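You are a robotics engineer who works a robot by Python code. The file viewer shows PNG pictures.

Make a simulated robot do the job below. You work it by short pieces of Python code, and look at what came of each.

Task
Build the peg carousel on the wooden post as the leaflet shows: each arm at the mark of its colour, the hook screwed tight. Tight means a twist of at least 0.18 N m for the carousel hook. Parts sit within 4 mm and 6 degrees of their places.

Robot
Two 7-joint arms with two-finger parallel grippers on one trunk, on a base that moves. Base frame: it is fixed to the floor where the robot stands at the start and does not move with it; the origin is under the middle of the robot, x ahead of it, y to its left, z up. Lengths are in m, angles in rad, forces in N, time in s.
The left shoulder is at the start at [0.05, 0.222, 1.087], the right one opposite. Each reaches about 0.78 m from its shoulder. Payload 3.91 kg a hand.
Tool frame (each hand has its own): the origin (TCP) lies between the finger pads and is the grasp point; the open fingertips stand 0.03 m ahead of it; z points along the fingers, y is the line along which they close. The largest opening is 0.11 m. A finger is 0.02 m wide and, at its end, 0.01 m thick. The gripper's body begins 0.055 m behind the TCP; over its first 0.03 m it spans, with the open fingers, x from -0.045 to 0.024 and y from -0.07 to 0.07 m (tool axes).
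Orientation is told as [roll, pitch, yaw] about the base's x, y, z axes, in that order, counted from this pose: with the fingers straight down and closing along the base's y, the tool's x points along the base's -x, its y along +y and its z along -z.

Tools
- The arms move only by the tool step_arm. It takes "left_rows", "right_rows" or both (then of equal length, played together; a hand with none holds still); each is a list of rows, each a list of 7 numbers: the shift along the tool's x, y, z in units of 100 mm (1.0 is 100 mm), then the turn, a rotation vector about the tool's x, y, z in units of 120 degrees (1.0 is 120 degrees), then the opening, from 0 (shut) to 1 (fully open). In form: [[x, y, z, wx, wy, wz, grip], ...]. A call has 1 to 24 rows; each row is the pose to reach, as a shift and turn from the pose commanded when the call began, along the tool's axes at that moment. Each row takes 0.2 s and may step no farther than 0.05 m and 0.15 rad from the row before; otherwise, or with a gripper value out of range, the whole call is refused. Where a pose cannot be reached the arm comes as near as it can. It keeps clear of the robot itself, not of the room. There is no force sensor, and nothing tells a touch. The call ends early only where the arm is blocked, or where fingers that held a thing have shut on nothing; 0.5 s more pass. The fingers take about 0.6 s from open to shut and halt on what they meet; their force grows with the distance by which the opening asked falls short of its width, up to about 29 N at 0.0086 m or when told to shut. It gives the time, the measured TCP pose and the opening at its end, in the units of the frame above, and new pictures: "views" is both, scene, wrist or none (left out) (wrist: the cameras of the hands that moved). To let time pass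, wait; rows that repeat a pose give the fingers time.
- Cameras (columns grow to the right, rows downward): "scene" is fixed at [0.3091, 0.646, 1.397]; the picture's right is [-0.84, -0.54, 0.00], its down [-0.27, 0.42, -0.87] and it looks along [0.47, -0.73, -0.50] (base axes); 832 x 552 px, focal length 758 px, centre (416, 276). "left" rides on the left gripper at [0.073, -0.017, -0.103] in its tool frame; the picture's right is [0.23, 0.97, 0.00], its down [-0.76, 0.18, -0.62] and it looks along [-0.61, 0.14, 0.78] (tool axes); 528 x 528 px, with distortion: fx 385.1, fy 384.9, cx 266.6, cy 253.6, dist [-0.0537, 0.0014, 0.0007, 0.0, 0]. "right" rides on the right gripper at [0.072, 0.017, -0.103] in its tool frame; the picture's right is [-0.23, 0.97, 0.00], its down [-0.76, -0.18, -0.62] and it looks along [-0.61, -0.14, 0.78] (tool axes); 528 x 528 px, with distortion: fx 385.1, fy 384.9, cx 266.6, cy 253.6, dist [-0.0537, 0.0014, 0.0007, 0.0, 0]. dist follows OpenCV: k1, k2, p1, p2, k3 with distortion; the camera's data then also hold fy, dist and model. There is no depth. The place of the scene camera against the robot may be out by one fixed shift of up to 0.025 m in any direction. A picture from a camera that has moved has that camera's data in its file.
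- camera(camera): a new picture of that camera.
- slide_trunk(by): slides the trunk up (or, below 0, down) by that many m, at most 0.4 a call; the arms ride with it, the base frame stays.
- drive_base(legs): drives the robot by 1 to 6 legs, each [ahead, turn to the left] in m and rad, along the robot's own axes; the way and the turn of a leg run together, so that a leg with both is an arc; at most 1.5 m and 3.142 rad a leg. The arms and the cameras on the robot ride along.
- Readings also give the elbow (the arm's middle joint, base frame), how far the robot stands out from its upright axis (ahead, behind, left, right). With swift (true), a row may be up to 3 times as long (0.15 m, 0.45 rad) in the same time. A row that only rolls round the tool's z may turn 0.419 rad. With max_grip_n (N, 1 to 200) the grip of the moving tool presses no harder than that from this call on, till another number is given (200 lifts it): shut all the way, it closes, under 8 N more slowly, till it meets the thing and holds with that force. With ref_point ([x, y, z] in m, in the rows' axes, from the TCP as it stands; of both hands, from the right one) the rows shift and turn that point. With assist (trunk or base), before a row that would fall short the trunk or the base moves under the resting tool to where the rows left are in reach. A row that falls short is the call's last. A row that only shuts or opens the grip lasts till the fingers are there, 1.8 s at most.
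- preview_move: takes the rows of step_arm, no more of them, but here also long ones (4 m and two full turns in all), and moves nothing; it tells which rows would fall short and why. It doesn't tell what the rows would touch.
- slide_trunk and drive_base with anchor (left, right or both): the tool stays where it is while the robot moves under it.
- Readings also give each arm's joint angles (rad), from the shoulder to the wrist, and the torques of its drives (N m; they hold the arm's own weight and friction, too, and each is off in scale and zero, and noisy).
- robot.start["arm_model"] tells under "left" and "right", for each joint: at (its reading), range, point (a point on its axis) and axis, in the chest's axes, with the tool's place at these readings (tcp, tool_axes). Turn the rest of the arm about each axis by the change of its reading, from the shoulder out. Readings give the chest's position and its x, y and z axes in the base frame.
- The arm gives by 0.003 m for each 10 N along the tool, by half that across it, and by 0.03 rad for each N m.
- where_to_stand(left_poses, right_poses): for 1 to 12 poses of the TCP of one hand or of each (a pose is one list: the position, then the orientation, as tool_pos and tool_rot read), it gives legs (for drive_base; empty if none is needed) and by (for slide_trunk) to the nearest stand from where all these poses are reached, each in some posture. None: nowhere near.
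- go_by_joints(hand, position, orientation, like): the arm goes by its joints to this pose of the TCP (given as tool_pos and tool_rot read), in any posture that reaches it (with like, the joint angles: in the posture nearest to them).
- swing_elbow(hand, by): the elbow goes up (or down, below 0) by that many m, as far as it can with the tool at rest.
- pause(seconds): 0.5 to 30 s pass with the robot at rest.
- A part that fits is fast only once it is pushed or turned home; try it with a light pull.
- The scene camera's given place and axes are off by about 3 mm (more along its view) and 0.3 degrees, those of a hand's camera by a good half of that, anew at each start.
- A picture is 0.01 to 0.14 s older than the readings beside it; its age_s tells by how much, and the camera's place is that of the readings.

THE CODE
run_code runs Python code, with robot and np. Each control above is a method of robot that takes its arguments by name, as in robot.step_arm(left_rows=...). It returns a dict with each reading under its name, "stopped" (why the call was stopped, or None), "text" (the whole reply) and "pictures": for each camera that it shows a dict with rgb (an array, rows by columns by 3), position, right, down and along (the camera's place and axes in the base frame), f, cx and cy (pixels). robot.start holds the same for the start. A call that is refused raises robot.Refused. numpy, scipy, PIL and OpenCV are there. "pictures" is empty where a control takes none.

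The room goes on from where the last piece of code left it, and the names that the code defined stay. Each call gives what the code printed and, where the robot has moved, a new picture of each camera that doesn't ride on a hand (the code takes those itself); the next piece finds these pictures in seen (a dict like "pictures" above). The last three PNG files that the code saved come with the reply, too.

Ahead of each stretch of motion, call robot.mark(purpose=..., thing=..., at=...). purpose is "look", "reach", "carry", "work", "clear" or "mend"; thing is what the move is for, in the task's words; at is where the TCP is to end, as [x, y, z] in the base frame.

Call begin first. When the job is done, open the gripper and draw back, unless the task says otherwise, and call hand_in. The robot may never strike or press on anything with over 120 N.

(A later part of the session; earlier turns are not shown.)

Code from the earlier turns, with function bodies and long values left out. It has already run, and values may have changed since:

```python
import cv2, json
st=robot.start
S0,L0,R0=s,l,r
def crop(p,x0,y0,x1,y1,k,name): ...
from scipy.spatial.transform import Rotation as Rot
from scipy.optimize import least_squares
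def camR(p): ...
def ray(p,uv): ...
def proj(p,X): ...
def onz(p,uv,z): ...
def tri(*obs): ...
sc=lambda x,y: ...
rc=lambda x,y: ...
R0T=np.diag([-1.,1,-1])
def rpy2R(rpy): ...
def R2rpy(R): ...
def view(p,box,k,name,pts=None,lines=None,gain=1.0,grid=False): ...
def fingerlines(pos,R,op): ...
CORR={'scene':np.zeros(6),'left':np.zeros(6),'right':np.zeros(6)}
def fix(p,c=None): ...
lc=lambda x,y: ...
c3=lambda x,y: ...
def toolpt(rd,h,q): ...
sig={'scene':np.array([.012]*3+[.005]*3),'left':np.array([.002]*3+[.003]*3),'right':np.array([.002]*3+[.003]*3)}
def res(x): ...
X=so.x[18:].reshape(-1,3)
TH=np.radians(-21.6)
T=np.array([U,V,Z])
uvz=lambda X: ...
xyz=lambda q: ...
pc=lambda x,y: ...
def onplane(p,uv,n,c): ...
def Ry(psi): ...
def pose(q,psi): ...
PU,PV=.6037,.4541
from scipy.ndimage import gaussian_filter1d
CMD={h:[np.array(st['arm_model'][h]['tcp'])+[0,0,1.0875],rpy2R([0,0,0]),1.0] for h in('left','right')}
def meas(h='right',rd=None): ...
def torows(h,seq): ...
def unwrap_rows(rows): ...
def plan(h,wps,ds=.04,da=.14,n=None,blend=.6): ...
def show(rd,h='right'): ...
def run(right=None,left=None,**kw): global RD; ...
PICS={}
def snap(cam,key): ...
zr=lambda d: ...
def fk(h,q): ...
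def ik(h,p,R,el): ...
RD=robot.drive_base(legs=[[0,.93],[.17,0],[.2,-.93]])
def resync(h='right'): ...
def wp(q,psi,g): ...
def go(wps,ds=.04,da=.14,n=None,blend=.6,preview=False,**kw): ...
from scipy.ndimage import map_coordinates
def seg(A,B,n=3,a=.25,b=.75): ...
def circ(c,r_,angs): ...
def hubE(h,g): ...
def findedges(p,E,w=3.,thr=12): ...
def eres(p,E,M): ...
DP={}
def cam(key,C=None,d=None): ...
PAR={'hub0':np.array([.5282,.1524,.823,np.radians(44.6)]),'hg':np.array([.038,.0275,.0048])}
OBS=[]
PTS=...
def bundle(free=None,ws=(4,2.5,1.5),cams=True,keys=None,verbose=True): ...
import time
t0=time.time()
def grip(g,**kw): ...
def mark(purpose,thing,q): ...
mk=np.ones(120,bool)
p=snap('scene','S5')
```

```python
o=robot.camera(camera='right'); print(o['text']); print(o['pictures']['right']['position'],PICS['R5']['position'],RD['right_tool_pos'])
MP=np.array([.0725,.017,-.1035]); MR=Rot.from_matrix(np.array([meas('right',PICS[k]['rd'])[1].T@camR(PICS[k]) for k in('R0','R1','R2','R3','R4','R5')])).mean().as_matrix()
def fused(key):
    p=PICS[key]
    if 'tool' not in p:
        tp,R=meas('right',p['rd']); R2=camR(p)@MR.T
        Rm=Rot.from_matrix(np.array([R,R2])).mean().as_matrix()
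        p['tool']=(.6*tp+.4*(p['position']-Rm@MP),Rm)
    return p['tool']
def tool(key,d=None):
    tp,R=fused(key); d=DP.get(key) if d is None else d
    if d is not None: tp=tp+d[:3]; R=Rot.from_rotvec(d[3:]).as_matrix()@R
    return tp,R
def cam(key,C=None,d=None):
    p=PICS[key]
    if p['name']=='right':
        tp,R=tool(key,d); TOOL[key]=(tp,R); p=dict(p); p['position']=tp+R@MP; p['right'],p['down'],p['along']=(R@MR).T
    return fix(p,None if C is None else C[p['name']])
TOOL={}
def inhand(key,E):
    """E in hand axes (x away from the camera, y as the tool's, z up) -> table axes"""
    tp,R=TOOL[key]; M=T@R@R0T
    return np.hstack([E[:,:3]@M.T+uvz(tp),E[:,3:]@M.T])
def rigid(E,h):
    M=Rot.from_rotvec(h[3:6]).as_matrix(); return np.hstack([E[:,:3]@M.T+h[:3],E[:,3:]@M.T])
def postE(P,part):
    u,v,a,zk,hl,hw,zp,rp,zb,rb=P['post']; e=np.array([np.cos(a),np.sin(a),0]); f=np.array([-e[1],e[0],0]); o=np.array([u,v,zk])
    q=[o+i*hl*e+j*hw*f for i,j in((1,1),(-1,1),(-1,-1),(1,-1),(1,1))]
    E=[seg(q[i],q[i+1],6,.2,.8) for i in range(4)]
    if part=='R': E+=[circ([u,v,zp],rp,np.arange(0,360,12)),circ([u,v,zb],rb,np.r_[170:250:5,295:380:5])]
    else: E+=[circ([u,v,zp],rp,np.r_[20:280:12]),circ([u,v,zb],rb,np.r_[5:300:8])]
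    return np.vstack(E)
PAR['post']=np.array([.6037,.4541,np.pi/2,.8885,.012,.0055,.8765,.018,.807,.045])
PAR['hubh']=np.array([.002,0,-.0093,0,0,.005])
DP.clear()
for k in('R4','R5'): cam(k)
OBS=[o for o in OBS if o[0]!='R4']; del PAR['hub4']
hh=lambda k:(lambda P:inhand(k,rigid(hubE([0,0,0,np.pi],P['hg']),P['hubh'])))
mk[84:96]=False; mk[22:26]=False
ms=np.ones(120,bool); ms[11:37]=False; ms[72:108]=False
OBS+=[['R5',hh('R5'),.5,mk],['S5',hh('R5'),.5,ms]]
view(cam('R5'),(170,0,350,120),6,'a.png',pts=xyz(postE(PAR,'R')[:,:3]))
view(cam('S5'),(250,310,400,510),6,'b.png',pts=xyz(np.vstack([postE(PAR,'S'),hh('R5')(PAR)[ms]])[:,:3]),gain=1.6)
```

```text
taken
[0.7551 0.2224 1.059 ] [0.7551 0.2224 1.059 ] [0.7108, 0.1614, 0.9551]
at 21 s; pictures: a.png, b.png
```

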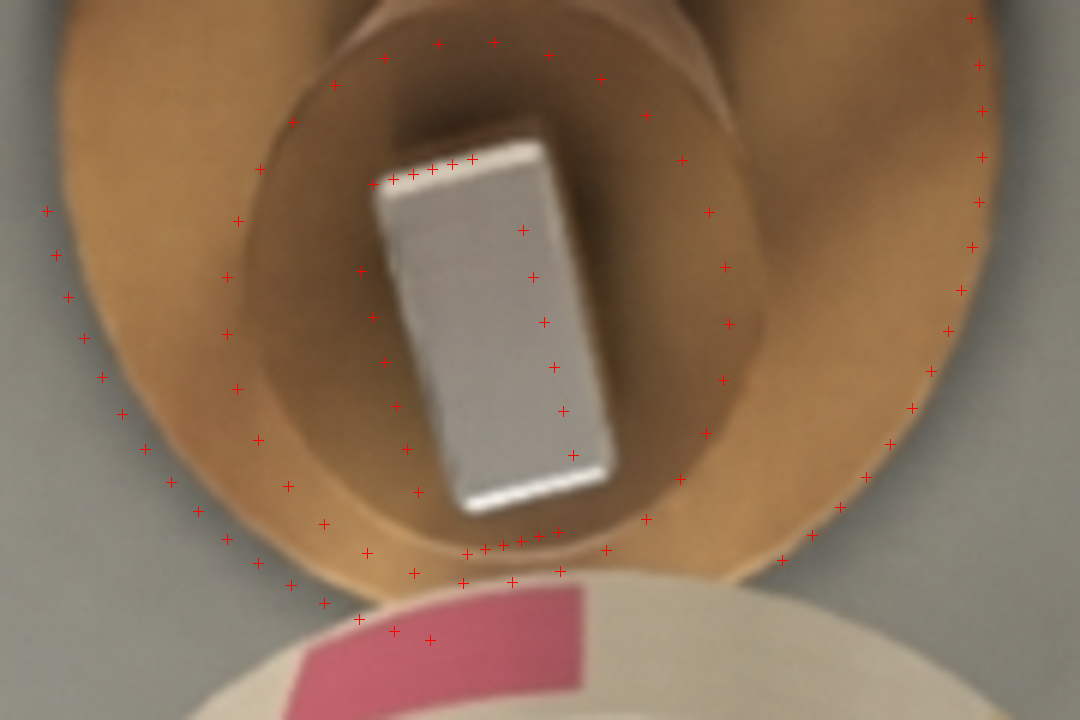

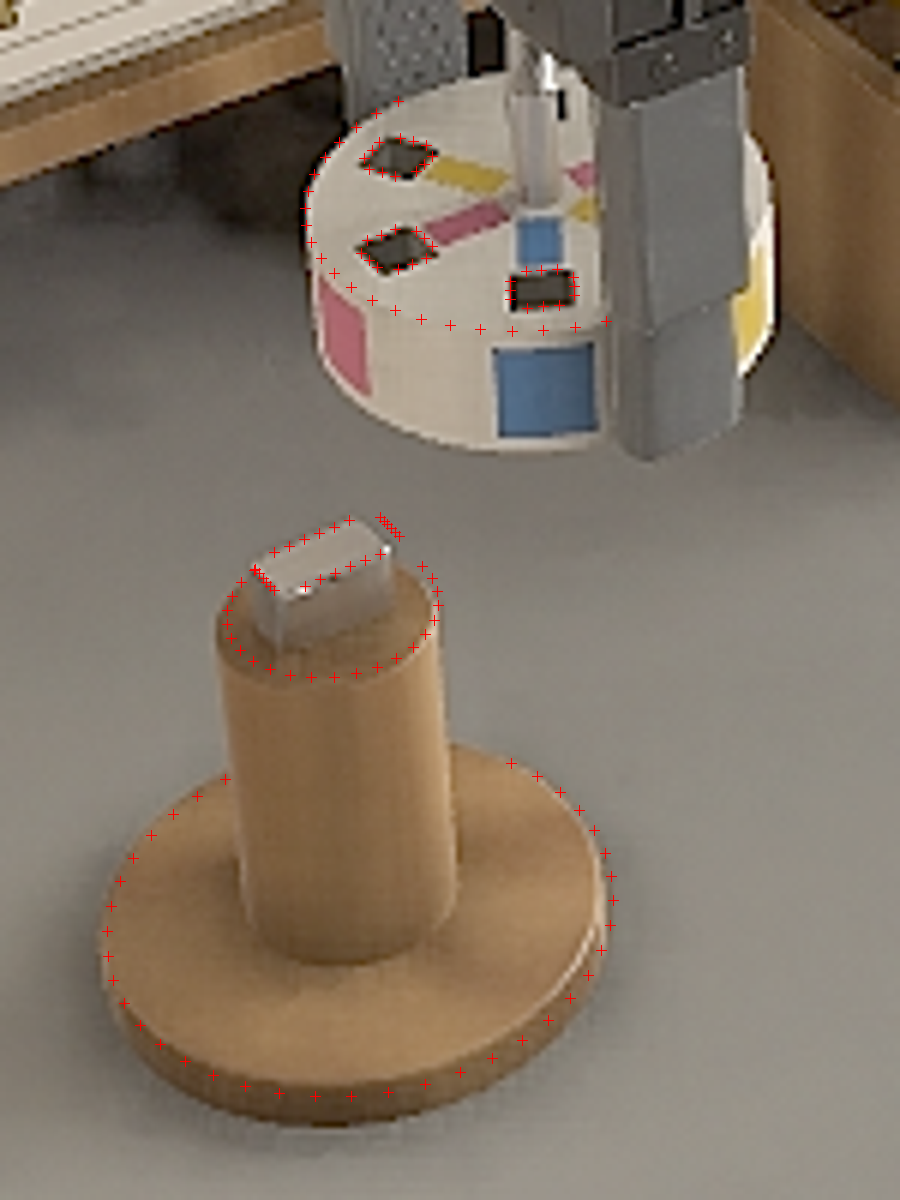

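```python
PAR['post']=np.array([.6061,.4560,np.pi/2,.8865,.011,.0055,.8745,.0185,.807,.045])
OBS+=[['R5',lambda P:postE(P,'R'),.7,None],['S0',lambda P:postE(P,'S'),.7,None]]
OBS+=[['R4',hh('R4'),.5,mk]]
PRI=[lambda P:np.array([P['hubh'][1]/.0004]),lambda P:np.array([(inhand('R4',np.r_[P['hubh'][:3],0,0,1][None])[0,2]-P['hub0'][2])/.0002]),lambda P:inhand('R4',rigid(np.array([[0,0,0,0,0,1.]]),P['hubh']))[0,3:5]/.002]
import inspect
def bundle(free=None,ws=(3,2,1.5),cams=True,keys=None,verbose=True,pri=None):
    free=list(PAR) if free is None else free
    obs=[o for o in OBS if keys is None or o[0] in keys]; pts=[o for o in PTS if keys is None or o[0] in keys]
    ks=sorted({o[0] for o in obs+pts}); hk=[k for k in ks if PICS[k]['name']!='scene'] if cams else []
    cn=('scene','right') if cams is True else ()
    pri=(PRI if keys is None else []) if pri is None else pri
    for w in ws:
        Ms=[]; cs={k:cam(k) for k in ks}
        for k,f,sg,mask in obs:
            M=list(findedges(cs[k],f(PAR),w if PICS[k]['name']!='scene' else min(w,2.),thr=7))
            if mask is not None: M[2]=M[2]&mask
            Ms.append(M)
        def unpack(x):
            P=dict(PAR);i=0
            for n in free: P[n]=x[i:i+len(PAR[n])]; i+=len(PAR[n])
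            C=dict(CORR);D={}
            for n in cn: C[n]=x[i:i+6]; i+=6
            for k in hk: D[k]=x[i:i+6]; i+=6
            return P,C,D
        def f_(x,split=False):
            P,C,D=unpack(x); cs={k:cam(k,C,D.get(k)) for k in ks}; out=[]
            for (k,f,sg,_),M in zip(obs,Ms):
                e=eres(cs[k],f(P),M)/sg; out.append(e*sg if split else np.sign(e)*np.sqrt(np.log1p(e*e)))
            for k,uv,f,sg in pts: out.append((proj(cs[k],f(P))[0]-uv)/(1 if split else sg))
            if split: return out
            out+=[C[n]/sig[n] for n in cn]+[D[k]/np.array([.0005]*3+[.0012]*3) for k in hk]+[f(P) for f in pri]
            out+=[(P[n]-PAR[n])/.05 for n in free]
            return np.concatenate(out)
        x0=np.concatenate([PAR[n] for n in free]+[CORR[n] for n in cn]+[DP.get(k,np.zeros(6)) for k in hk])
        so=least_squares(f_,x0,x_scale=.001,max_nfev=10)
        P,C,D=unpack(so.x.copy()); PAR.update(P); CORR.update(C); DP.update(D)
    sd=np.sqrt(np.diag(np.linalg.inv(so.jac.T@so.jac))); SP,SC,SD=unpack(sd)
    o=f_(so.x,True)
    if verbose:
        for n in free: print(n,PAR[n],'+-',SP[n])
        for n in cn: print(n,CORR[n],'+-',SC[n])
        print({k:(DP[k]*1e3).round(1).tolist() for k in hk})
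        print([(a[0],len(e),round(float(np.median(abs(e))),2) if len(e) else None) for a,e in zip(obs+pts,o)])
bundle()
view(cam('R5'),(170,0,350,120),6,'a.png',pts=xyz(postE(PAR,'R')[:,:3]))
view(cam('S5'),(250,310,400,510),6,'b.png',pts=xyz(np.vstack([postE(PAR,'S'),hh('R5')(PAR)[ms],inhand('R5',rigid(circ([0,0,-.026],.039,np.r_[150:300:10]),PAR['hubh']))])[:,:3]),gain=1.6)
tp,R=tool('R5'); print(uvz(tp),uvz(R[:,2]),np.degrees(R2rpy(R)[2]-TH))
```

```text
hub0 [0.5286 0.1523 0.8224 0.7765] +- [0.0004 0.0004 0.0011 0.0025]
hg [0.0392 0.0275 0.0052] +- [0.0001 0.0001 0.    ]
corner [ 0.4201 -0.1175  0.7967] +- [0.0009 0.0009 0.0017]
wash [ 0.6541 -0.1007  0.814 ] +- [0.0007 0.0007 0.0015]
post [0.6053 0.456  1.5788 0.8878 0.0109 0.0059 0.8736 0.0186 0.8086 0.0447] +- [0.0006 0.0006 0.0154 0.0012 0.0001 0.0001 0.0012 0.0001 0.0013 0.0001]
hubh [ 0.0015  0.0001 -0.0092  0.0039  0.0041  0.0031] +- [0.0004 0.0003 0.001  0.0016 0.0018 0.0025]
scene [ 0.0036  0.0121 -0.0042  0.0008 -0.0017  0.0038] +- [0.0022 0.0022 0.0019 0.0024 0.0025 0.0018]
right [-0.0006 -0.0021 -0.0004  0.0004 -0.0002 -0.0015] +- [0.0004 0.0007 0.0009 0.0015 0.0016 0.0019]
{'R0': [-0.0, -0.2, -0.2, -0.5, 0.3, -0.3], 'R2': [0.1, 0.4, -0.2, 0.4, -0.2, -0.5], 'R3': [0.1, 0.1, 0.2, 0.1, 0.1, 0.9], 'R4': [-0.0, 0.0, -0.1, 0.6, 0.3, 0.0], 'R5': [-0.0, -0.2, 0.2, -0.5, -0.5, 0.0]}
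[('S0', 119, 0.11), ('R0', 116, 0.21), ('R2', 120, 0.11), ('R3', 120, 0.1), ('R5', 84, 0.15), ('S5', 54, 0.12), ('R5', 77, 0.22), ('S0', 78, 0.29), ('R4', 84, 0.11), ('R0', 2, 1.41), ('R0', 2, 1.01), ('R0', 2, 1.31), ('R0', 2, 0.91), ('S0', 2, 0.32), ('R2', 2, 0.26), ('R3', 2, 0.15), ('S0', 2, 0.32), ('R0', 2, 0.21), ('R2', 2, 0.03)]
[0.6019 0.4118 0.9554] [-0.0073  0.0023 -1.    ] -90.01199215906881
at 21 s; pictures: a.png, b.png
```

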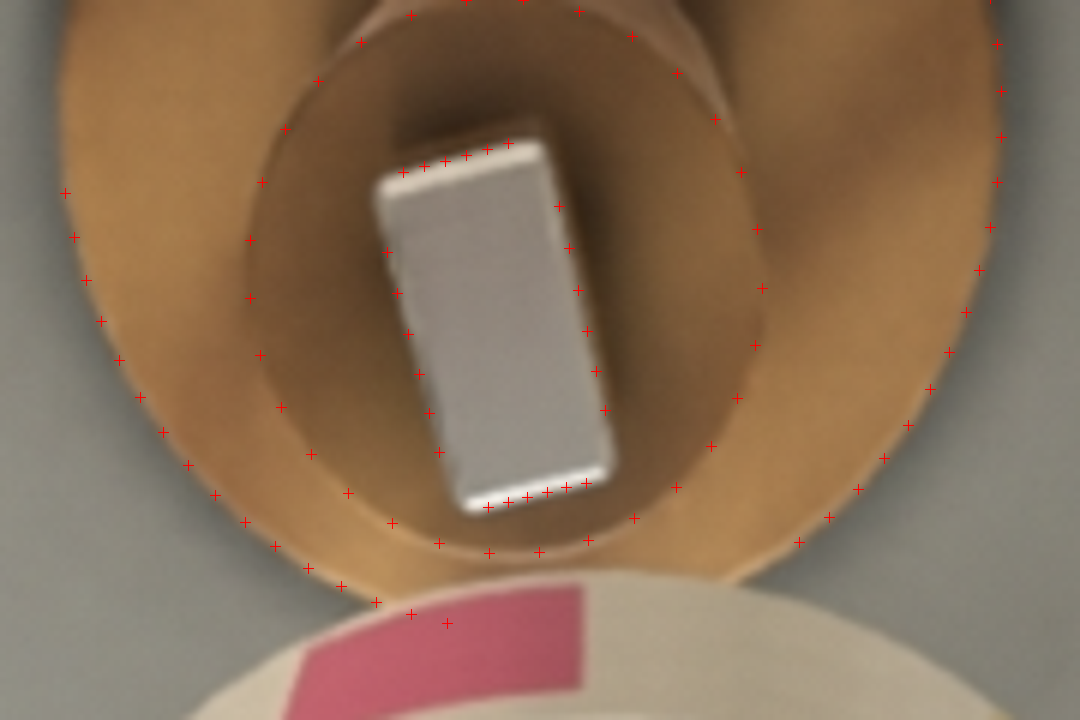

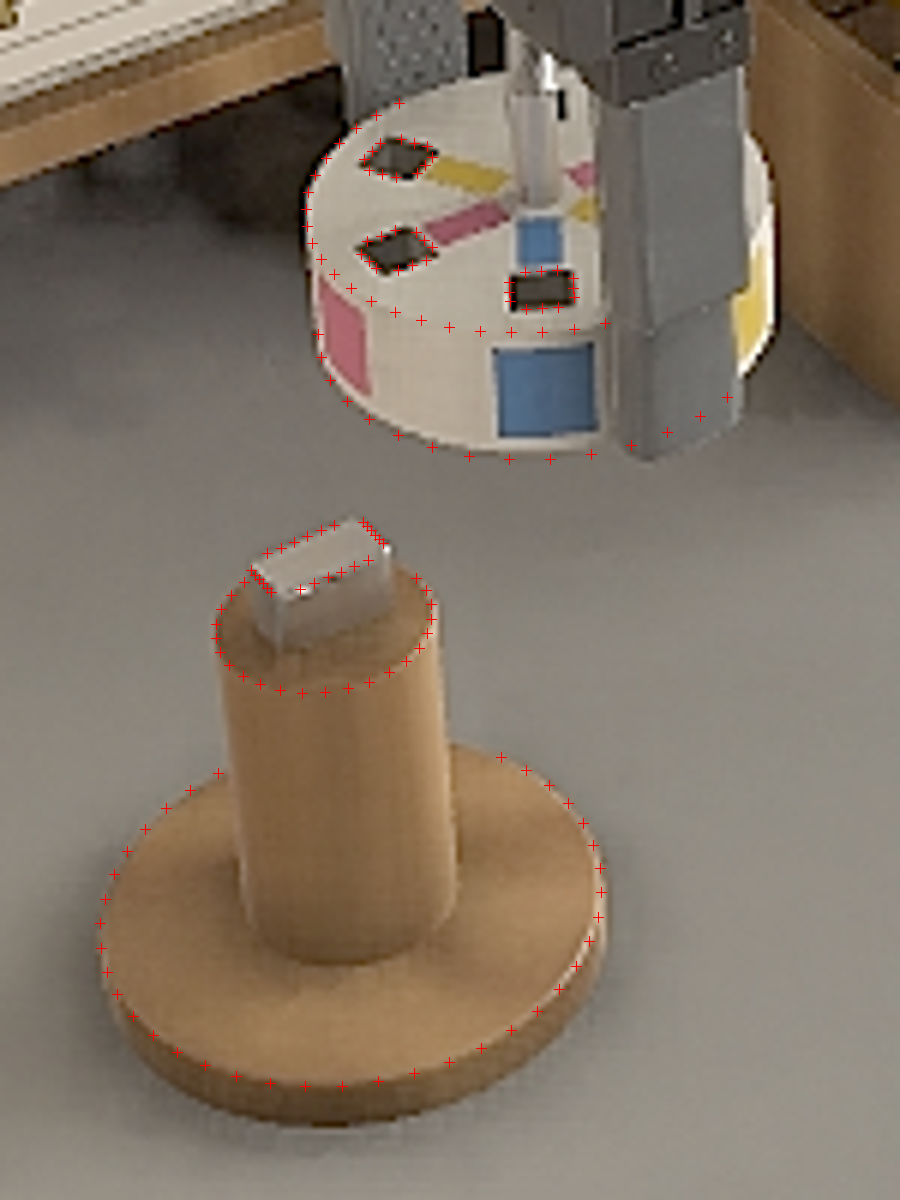

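```python
go([([.6068,.452,.938],-89.9,0),([.6071,.4573,.9255],-89.9,0)],ds=.02)
p=snap('right','R6'); p=snap('scene','S6')
cam('R6'); tp,R=tool('R6'); print(uvz(tp),uvz(R[:,2]))
hb=lambda k:inhand(k,rigid(np.array([[0,0,-.024,1,0,0.]]),PAR['hubh']))[0]
print('hub bottom by readings',hb('R6'))
OBS+=[['S6',hh('R6'),.5,ms],['R6',hh('R6'),.5,mk]]
bundle(free=[],cams='pose',keys=['S6','R6']); print('with the scene',hb('R6'))
view(cam('R6'),(0,0,528,400),2.5,'a.png',pts=xyz(circ([*PAR['post'][:2],PAR['post'][8]],PAR['post'][9],np.r_[0:360:10])[:,:3]))
view(cam('S6'),(230,330,380,510),6,'b.png',pts=xyz(hh('R6')(PAR)[ms,:3]),gain=1.6)
```

```text
t 22.6 stop None uvz [0.6045 0.4569 0.9237] psi -90.07 zaxis [-0.005  0.002] open 0.0766 | err mm [-2.6 -0.4 -1.8] mrad [ 2.  5. -3.]
   q [1.494, 0.298, -1.71, 1.489, -1.625, 1.401, 0.024] tau [14.95, -2.06, 5.34, 0.46, -0.13, 0.1, 0.05] elbow [0.5945 0.1712 1.164 ] chest z 1.187
[0.6051 0.4575 0.9241] [-0.0044  0.0013 -1.    ]
hub bottom by readings [ 0.6051  0.4561  0.8909  0.0013 -1.     -0.0054]
{'R6': [1.6, 0.9, 0.7, 0.0, -0.2, 0.0]}
[('S6', 54, 0.11), ('R6', 81, 0.1)]
with the scene [ 0.6062  0.4576  0.8916  0.0013 -1.     -0.0055]
at 23 s; pictures: scene, a.png, b.png
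```

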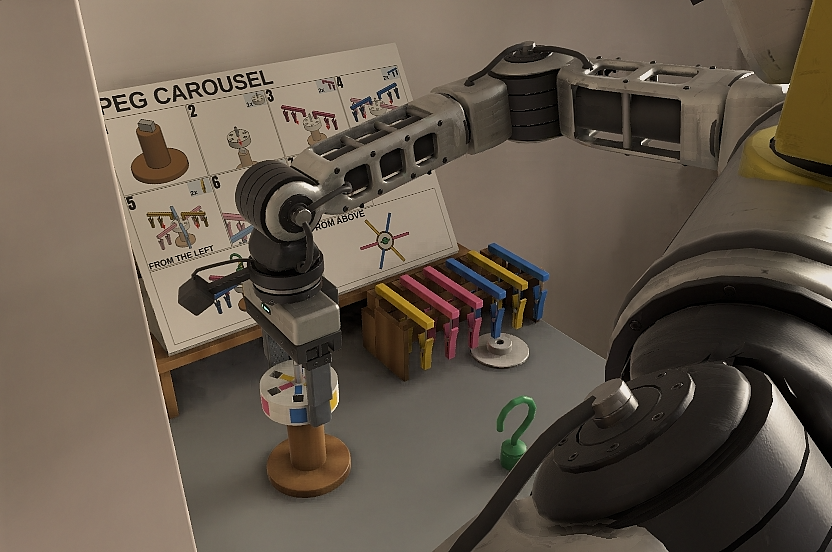

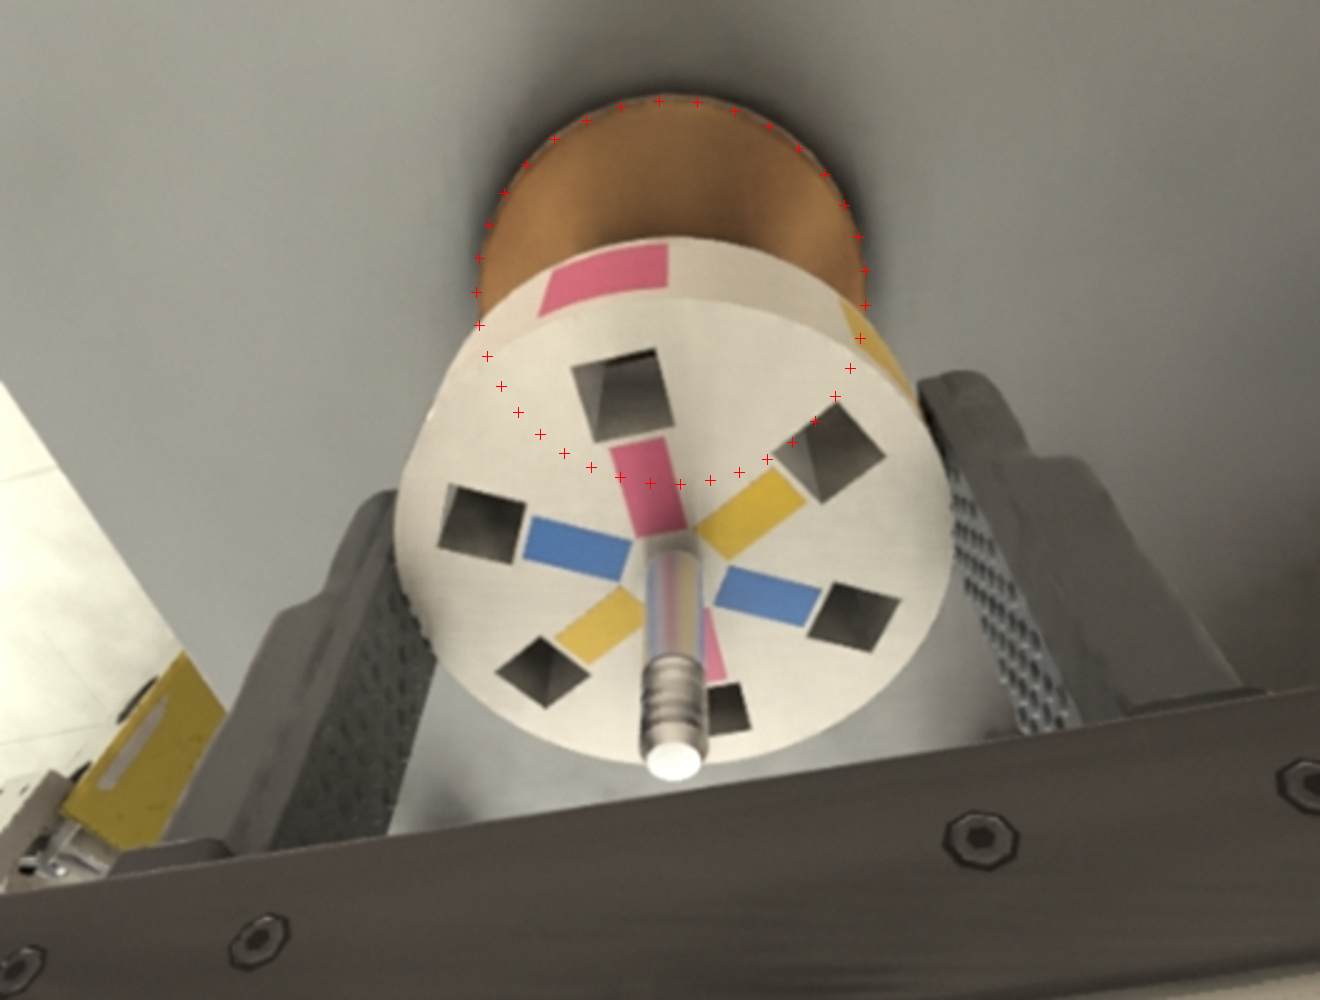

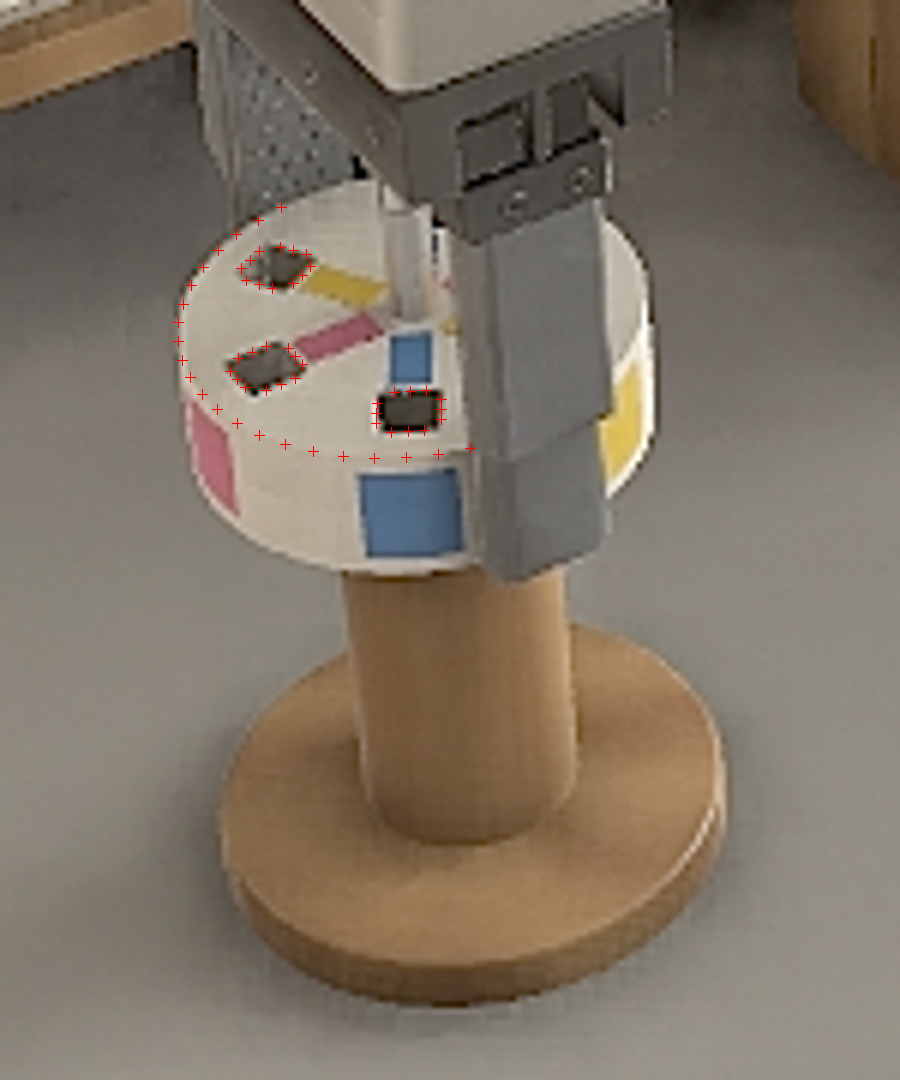

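```python
old=PICS['S6']['rgb'].astype(float); oldr=PICS['R6']['rgb'].astype(float); op_=PICS['R6']['position']
p=snap('right','R6'); print(op_,p['position']); p=snap('scene','S6')
print(cv2.phaseCorrelate(old[280:400,240:350].mean(2),p['rgb'][280:400,240:350].mean(2)),cv2.phaseCorrelate(S0['rgb'][430:510,250:370].mean(2),p['rgb'][430:510,250:370].mean(2)))
def sil(k,c,r_,z0,z1,n=8):
    o=uvz(cam(k)['position'])[:2]-np.array(c[:2]); a=np.arctan2(o[1],o[0]); b=np.arccos(r_/np.linalg.norm(o))
    return np.vstack([seg([c[0]+r_*np.cos(a+s_*b),c[1]+r_*np.sin(a+s_*b),z0],[c[0]+r_*np.cos(a+s_*b),c[1]+r_*np.sin(a+s_*b),z1],n,0,1) for s_ in(-1,1)])
PAR['rs']=np.array([.0188])
OBS+=[['S0',lambda P:sil('S0',P['post'],P['rs'][0],.845,.87),.5,None],['R6',lambda P:circ([*P['post'][:2],P['post'][8]],P['post'][9],np.r_[-5:20:3,135:170:3]),.5,None]]
bundle()
print('hub bottom',hb('R6'))
view(cam('S0'),(270,385,345,470),12,'b.png',pts=xyz(np.vstack([postE(PAR,'S'),sil('S0',PAR['post'],PAR['rs'][0],.845,.87)])[:,:3]),gain=1.6)
view(cam('R6'),(170,20,370,150),6,'a.png',pts=xyz(circ([*PAR['post'][:2],PAR['post'][8]],PAR['post'][9],np.r_[0:360:10])[:,:3]))
```

```text
[0.7752 0.2639 1.0283] [0.7752 0.2639 1.0283]
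((-0.0016534748886627426, 0.000978040779592959), 1.001455773901768) ((-0.048801388279699154, -0.0006088202829133138), 0.9151209410770451)
hub0 [0.5285 0.1523 0.8226 0.7774] +- [0.0004 0.0003 0.0011 0.0024]
hg [0.0392 0.0275 0.0052] +- [0.0001 0.0001 0.    ]
corner [ 0.4204 -0.1175  0.7971] +- [0.0009 0.0009 0.0017]
wash [ 0.6541 -0.1006  0.8141] +- [0.0007 0.0007 0.0015]
post [0.6049 0.4551 1.5798 0.8875 0.0109 0.0059 0.8733 0.0185 0.8085 0.0446] +- [0.0004 0.0005 0.0154 0.0011 0.0001 0.0001 0.0012 0.0001 0.0012 0.0001]
hubh [ 0.0015  0.0001 -0.0091  0.0043  0.0041  0.0042] +- [0.0004 0.0003 0.001  0.0015 0.0016 0.0023]
rs [0.0188] +- [0.0002]
scene [ 0.0055  0.0124 -0.0027  0.0009 -0.0034  0.0033] +- [0.002  0.0021 0.0016 0.0022 0.0022 0.0016]
right [-0.0006 -0.0021 -0.0003  0.0002  0.0002 -0.0022] +- [0.0004 0.0007 0.0009 0.0013 0.0015 0.0018]
{'R0': [-0.0, -0.2, -0.2, -0.4, 0.3, -0.3], 'R2': [0.0, 0.4, -0.3, 0.5, -0.1, -0.4], 'R3': [0.0, 0.1, 0.2, 0.1, 0.1, 0.8], 'R4': [0.0, -0.0, -0.1, 0.7, 0.4, 0.0], 'R5': [-0.6, -0.9, -0.2, -0.8, -0.3, 0.1], 'R6': [0.7, 0.6, 0.5, 0.2, -0.2, 0.1]}
[('S0', 119, 0.1), ('R0', 116, 0.21), ('R2', 120, 0.11), ('R3', 120, 0.1), ('R5', 84, 0.1), ('S5', 54, 0.11), ('R5', 77, 0.21), ('S0', 78, 0.3), ('R4', 84, 0.1), ('S6', 55, 0.13), ('R6', 80, 0.1), ('S0', 16, 0.29), ('R6', 18, 1.06), ('R0', 2, 1.22), ('R0', 2, 0.96), ('R0', 2, 1.32), ('R0', 2, 0.93), ('S0', 2, 0.26), ('R2', 2, 0.23), ('R3', 2, 0.14), ('S0', 2, 0.29), ('R0', 2, 0.19), ('R2', 2, 0.03)]
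hub bottom [ 0.6057  0.457   0.8915  0.0024 -1.     -0.0057]
at 23 s; pictures: b.png, a.png
```

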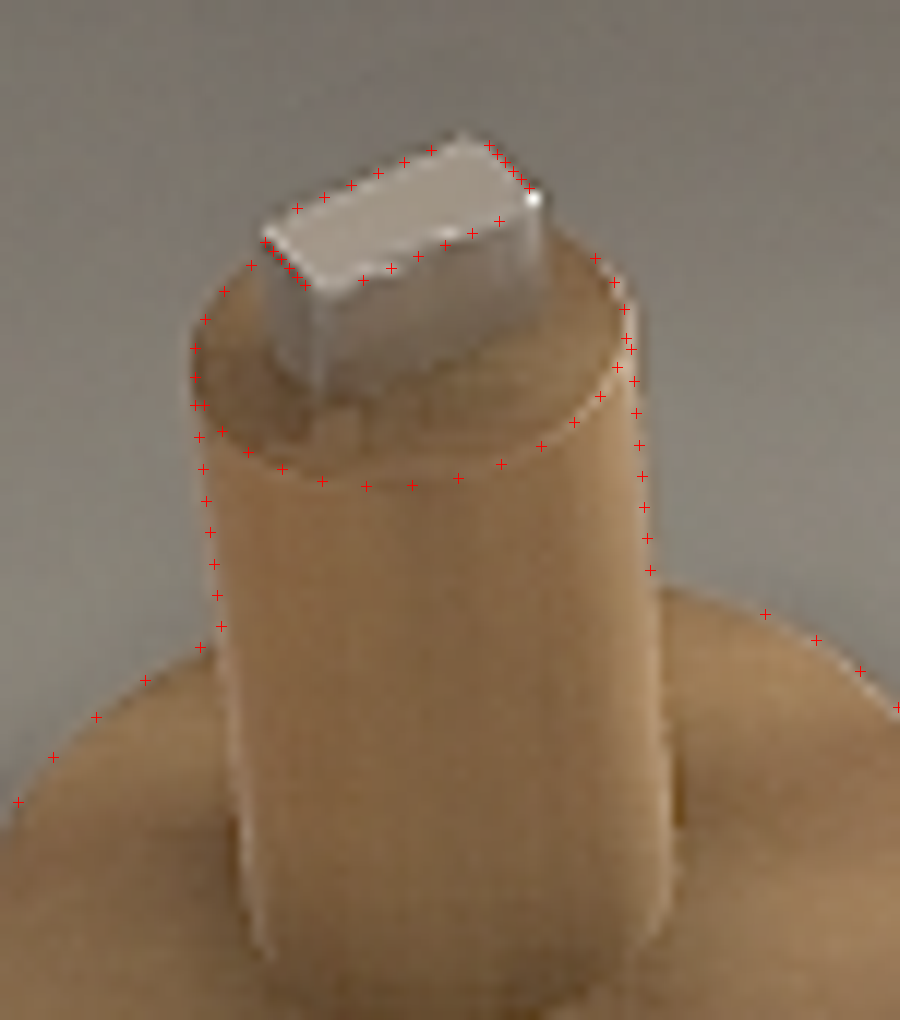

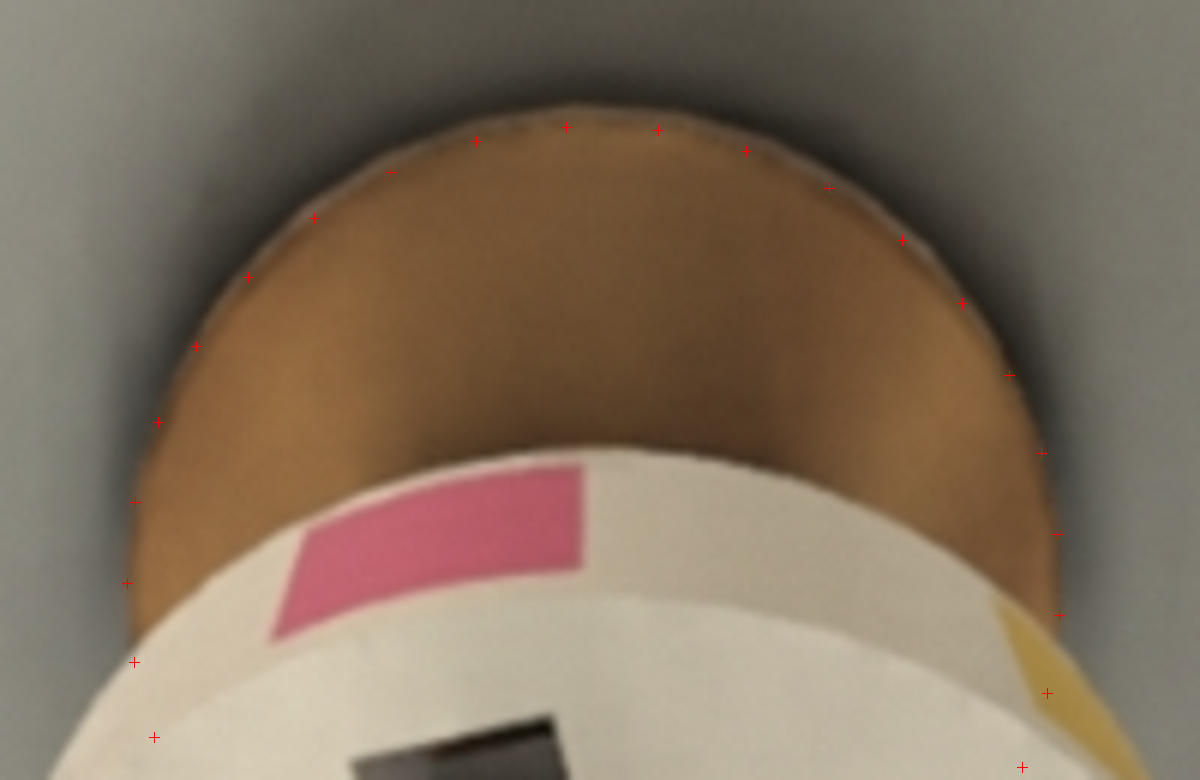

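```python
go([([.6064,.4558,.9245],-89.8,0),([.6064,.4558,.9145],-89.8,0)],ds=.003)
if RD['right_tool_pos'][2]<.9165:
    go([([.6064,.4558,.9035],-89.8,0)],ds=.005)
p=snap('right','R7'); p=snap('scene','S7'); cam('R7')
view(cam('R7'),(100,0,450,350),3,'a.png',pts=xyz(hh('R7')(PAR)[mk,:3]))
view(cam('S7'),(230,330,380,510),6,'b.png',pts=xyz(hh('R7')(PAR)[ms,:3]),gain=1.6)
print(hb('R7'))
```

```text
t 24.2 stop None uvz [0.6041 0.4557 0.915 ] psi -89.67 zaxis [-0.005  0.001] open 0.0766 | err mm [-2.3 -0.1  0.5] mrad [1.  5.  2.3]
   q [1.477, 0.3, -1.721, 1.485, -1.641, 1.384, 0.014] tau [14.61, -1.74, 5.52, 0.34, -0.19, -0.03, -0.03] elbow [0.5914 0.1708 1.1605] chest z 1.187
t 25.3 stop None uvz [0.6047 0.4562 0.9065] psi -89.67 zaxis [-0.005 -0.   ] open 0.0766 | err mm [-1.7  0.4  3. ] mrad [-0.   5.   2.3]
   q [1.464, 0.295, -1.728, 1.475, -1.649, 1.374, 0.012] tau [12.29, -2.86, 3.98, 0.18, -0.46, -0.3, 0.03] elbow [0.5917 0.1713 1.1545] chest z 1.188
[ 0.6055  0.4551  0.8736  0.0099 -0.9999 -0.0051]
at 25 s; pictures: scene, a.png, b.png
```

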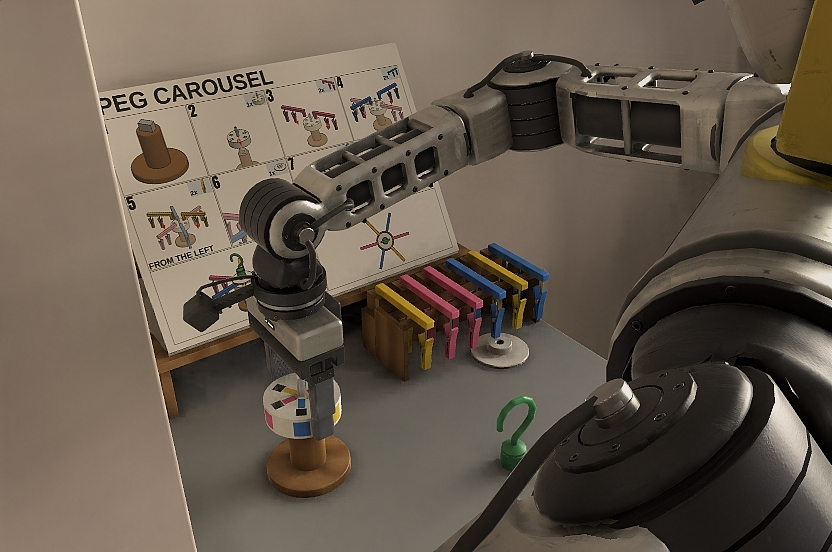

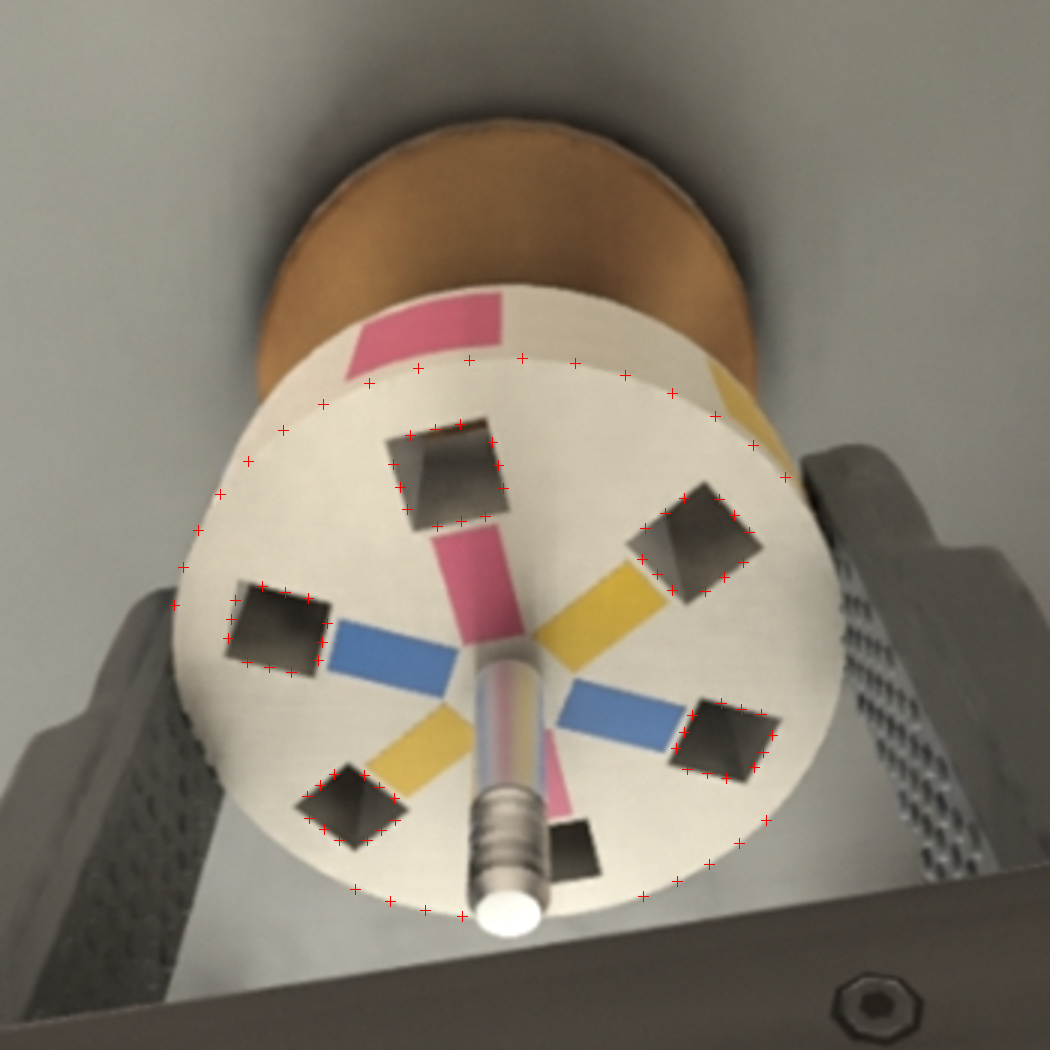

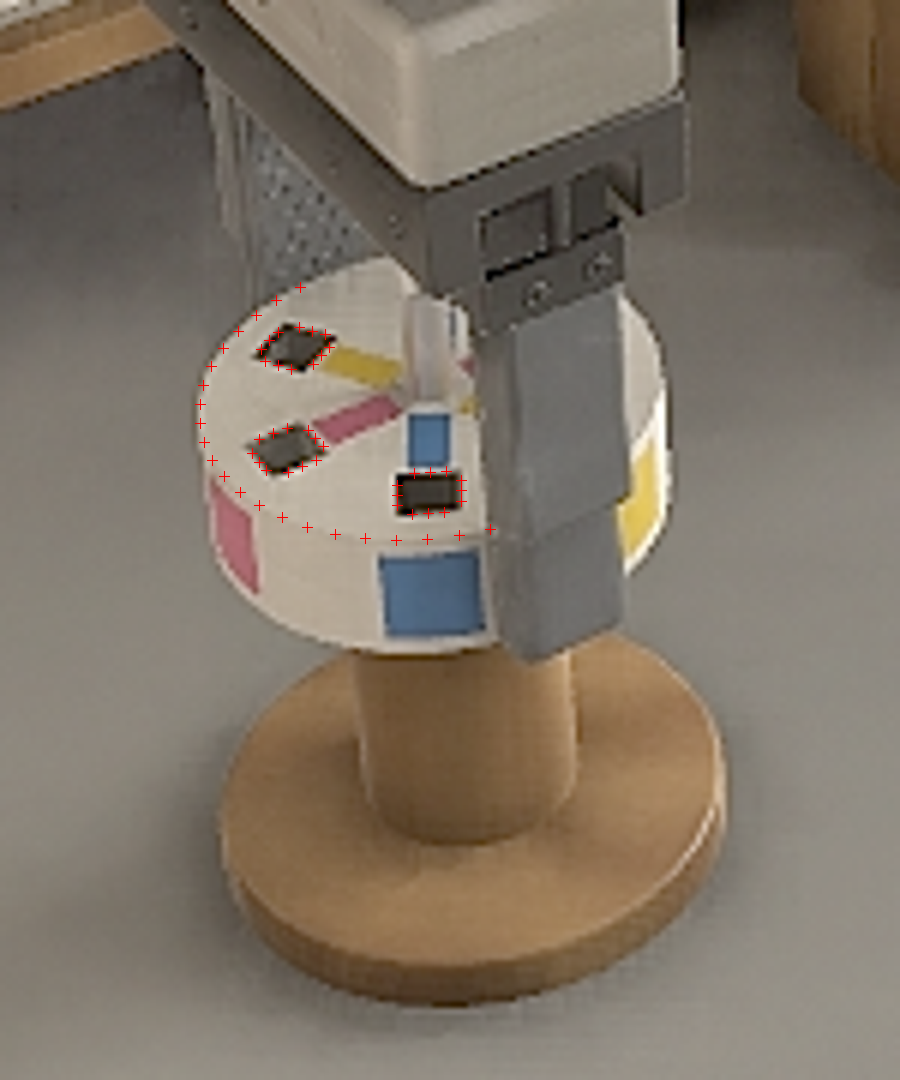

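```python
def wrench(rd,ref):
    q=rd['right_joint angles']; tp,R,pts,ax=fk('right',q); C=np.array(rd['chest axes']).T
    J=np.array([np.r_[np.cross(ax[i],tp-pts[i]),ax[i]] for i in range(7)])
    d=-(np.array(rd['right_joint torques'])-np.array(ref['right_joint torques'])); w=1/np.array([.6,.6,.35,.35,.1,.1,.05])
    A=np.vstack([J*w[:,None],np.diag([.02]*3+[2.]*3)]); x=np.linalg.lstsq(A,np.r_[d*w,np.zeros(6)],rcond=None)[0]
    return uvz(C@x[:3]).round(1),uvz(C@x[3:]).round(2)
FREE=PICS['R6']['rd']
print(wrench(RD,FREE))
mark('work','hub',[.6049,.4565,.906])
go([([.6062,.4558,.8975],-89.8,0)],ds=.004); print(wrench(RD,FREE))
snap('scene','S8'); snap('right','R8')
go([([.6062,.4560,.9095],-89.8,0)],ds=.006); print(wrench(RD,FREE))
snap('scene','S9'); snap('right','R9')
def shift(a,b,box):
    x0,y0,x1,y1=box; A=PICS[a]['rgb'][y0:y1,x0:x1].mean(2).astype(np.float32); B=PICS[b]['rgb'][y0-8:y1+8,x0-8:x1+8].mean(2).astype(np.float32)
    m=cv2.matchTemplate(B,A,cv2.TM_CCOEFF_NORMED); j,i=np.unravel_index(m.argmax(),m.shape)
    W=np.array([[1,0,i],[0,1,j]],np.float32)
    try: c,W=cv2.findTransformECC(A,B,W,cv2.MOTION_TRANSLATION,(3,50,1e-4),None,1)
    except Exception: c=0
    return (W[:,2]-8).round(2),round(c,3)
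for k in('S8','S9'): print(k,shift('S7',k,(266,380,305,435)))
for k in('R8','R9'): print(k,shift('R7',k,(200,130,360,280)))
```

```text
(array([-0.6, -3.2,  7.1]), array([ 0.18,  0.18, -0.02]))
t 26.2 stop None uvz [0.6047 0.4562 0.9064] psi -89.73 zaxis [-0.006 -0.002] open 0.0766 | err mm [-1.5  0.4  8.9] mrad [-2.   6.   1.3]
   q [1.463, 0.293, -1.728, 1.468, -1.649, 1.375, 0.009] tau [8.54, -1.1, 1.69, -0.69, -0.79, -0.96, -0.15] elbow [0.5917 0.1762 1.1545] chest z 1.1879
(array([-4. , -3.1, 17.5]), array([-0.48, -0.16, -0.19]))
t 27.5 stop None uvz [0.6054 0.4554 0.9091] psi -89.61 zaxis [-0.006  0.001] open 0.0766 | err mm [-0.8 -0.6 -0.4] mrad [1.  6.  3.3]
   q [1.47, 0.302, -1.724, 1.485, -1.648, 1.377, 0.014] tau [15.08, -1.8, 5.58, 0.25, 0.06, 0.21, -0.06] elbow [0.5945 0.1696 1.1556] chest z 1.189
(array([-0.8,  0.5, -1. ]), array([ 0.02, -0.35, -0.11]))
S8 (array([-0.05,  0.12], dtype=float32), 0.981)
S9 (array([ 0.66, -1.96], dtype=float32), 0.962)
R8 (array([-0.03, -0.02], dtype=float32), 0.999)
R9 (array([ 0.  , -0.03], dtype=float32), 0.999)
at 27 s; pictures: scene
```

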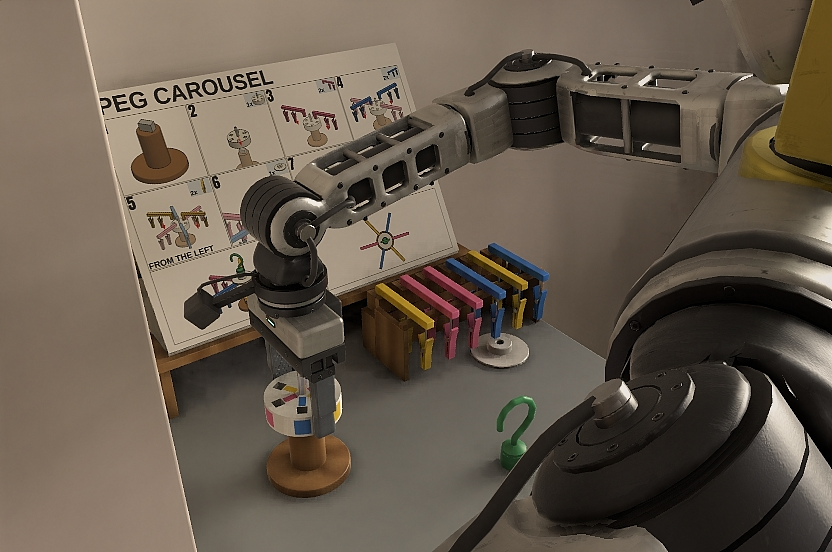

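```python
go([([.6058,.4560,.8905],-89.8,0)],ds=.005); print(wrench(RD,FREE))
snap('scene','S10'); snap('right','R10')
print(shift('S7','S10',(266,380,305,435)),shift('R7','R10',(200,130,360,280)))
```

```text
t 28.9 stop None uvz [0.6062 0.4559 0.9044] psi -89.61 zaxis [0.002 0.003] open 0.0772 | err mm [ 0.4 -0.1 13.9] mrad [ 3.  -2.   3.3]
   q [1.457, 0.293, -1.728, 1.47, -1.662, 1.368, 0.012] tau [4.09, -4.39, -0.14, -0.45, -0.56, -1.86, -0.05] elbow [0.5895 0.1727 1.1521] chest z 1.1879
(array([ -2.3, -11. ,  28.6]), array([ 0.07, -0.06, -0.1 ]))
(array([0.24, 0.34], dtype=float32), 0.929) (array([0.44, 2.66], dtype=float32), 0.99)
at 29 s; pictures: scene
```

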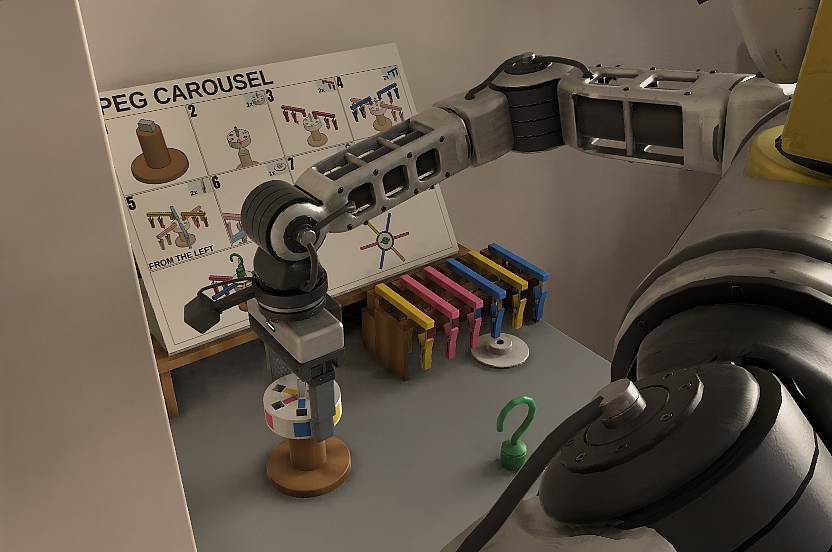

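```python
print(RD['robot x, y, heading'],RD['chest position'],RD['chest axes'],RD['left_elbow'])
mark('clear','hub',[.615,.44,.98])
seq=plan('right',[wp([.6058,.4560,.9035],-89.8,0)],n=2)
seq+=[(seq[-1][0],seq[-1][1],.092/.11)]
run(right=seq)
go([([.6058,.4560,.945],-90,.092/.11),([.615,.435,.98],-105,.092/.11)],ds=.035)
print(RD['robot x, y, heading'],RD['chest position'],RD['chest axes'],RD['left_elbow'])
snap('scene','S11'); snap('right','R11')
PAR['hub1']=np.array([.6052,.4551,.8977,np.radians(90.5)])
OBS+=[[k,lambda P:hubE(P['hub1'],P['hg']),.5,None] for k in('S11','R11')]
bundle(free=['hub1'],cams='pose',keys=['S11','R11'],ws=(5,3,1.5))
view(cam('R11'),(0,0,528,400),2.5,'a.png',pts=xyz(hubE(PAR['hub1'],PAR['hg'])[:,:3]))
view(cam('S11'),(230,330,380,510),6,'b.png',gain=1.6)
```

```text
[0.2715, 0.2287, 0.015] [0.2694, 0.2265, 1.1879] [[0.9999, 0.0165, 0.0025], [-0.0165, 0.9999, 0.0004], [-0.0025, -0.0005, 1.0]] [0.4465, 0.6829, 1.0519]
t 29.8 stop None uvz [0.6054 0.4552 0.9033] psi -89.61 zaxis [0.002 0.003] open 0.0916 | err mm [-0.4 -0.8 -0.2] mrad [ 3.  -2.   3.3]
   q [1.457, 0.297, -1.73, 1.478, -1.663, 1.367, 0.017] tau [14.16, -2.76, 5.21, 0.31, 0.0, 0.02, -0.07] elbow [0.5946 0.1708 1.1538] chest z 1.188
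t 31.3 stop None uvz [0.6154 0.4353 0.9803] psi -105.08 zaxis [0.0001 0.0041] open 0.0916 | err mm [0.4 0.3 0.3] mrad [ 4.1 -0.1 -1.4]
   q [1.602, 0.384, -1.67, 1.569, -1.541, 1.48, 0.267] tau [14.34, -2.43, 5.49, -0.12, 0.04, 0.27, -0.09] elbow [0.5991 0.1474 1.196 ] chest z 1.188
[0.2715, 0.2288, 0.016] [0.2714, 0.2287, 1.188] [[0.9999, 0.0166, 0.0], [-0.0166, 0.9999, 0.0], [0.0, 0.0, 1.0]] [0.448, 0.6822, 1.0528]
hub1 [0.6054 0.4552 0.8976 1.5843] +- [0.0004 0.0002 0.0003 0.0018]
{'R11': [0.3, 0.5, -0.1, 0.3, -0.2, 0.1]}
[('S11', 108, 0.11), ('R11', 119, 0.1)]
at 31 s; pictures: scene, a.png, b.png
```

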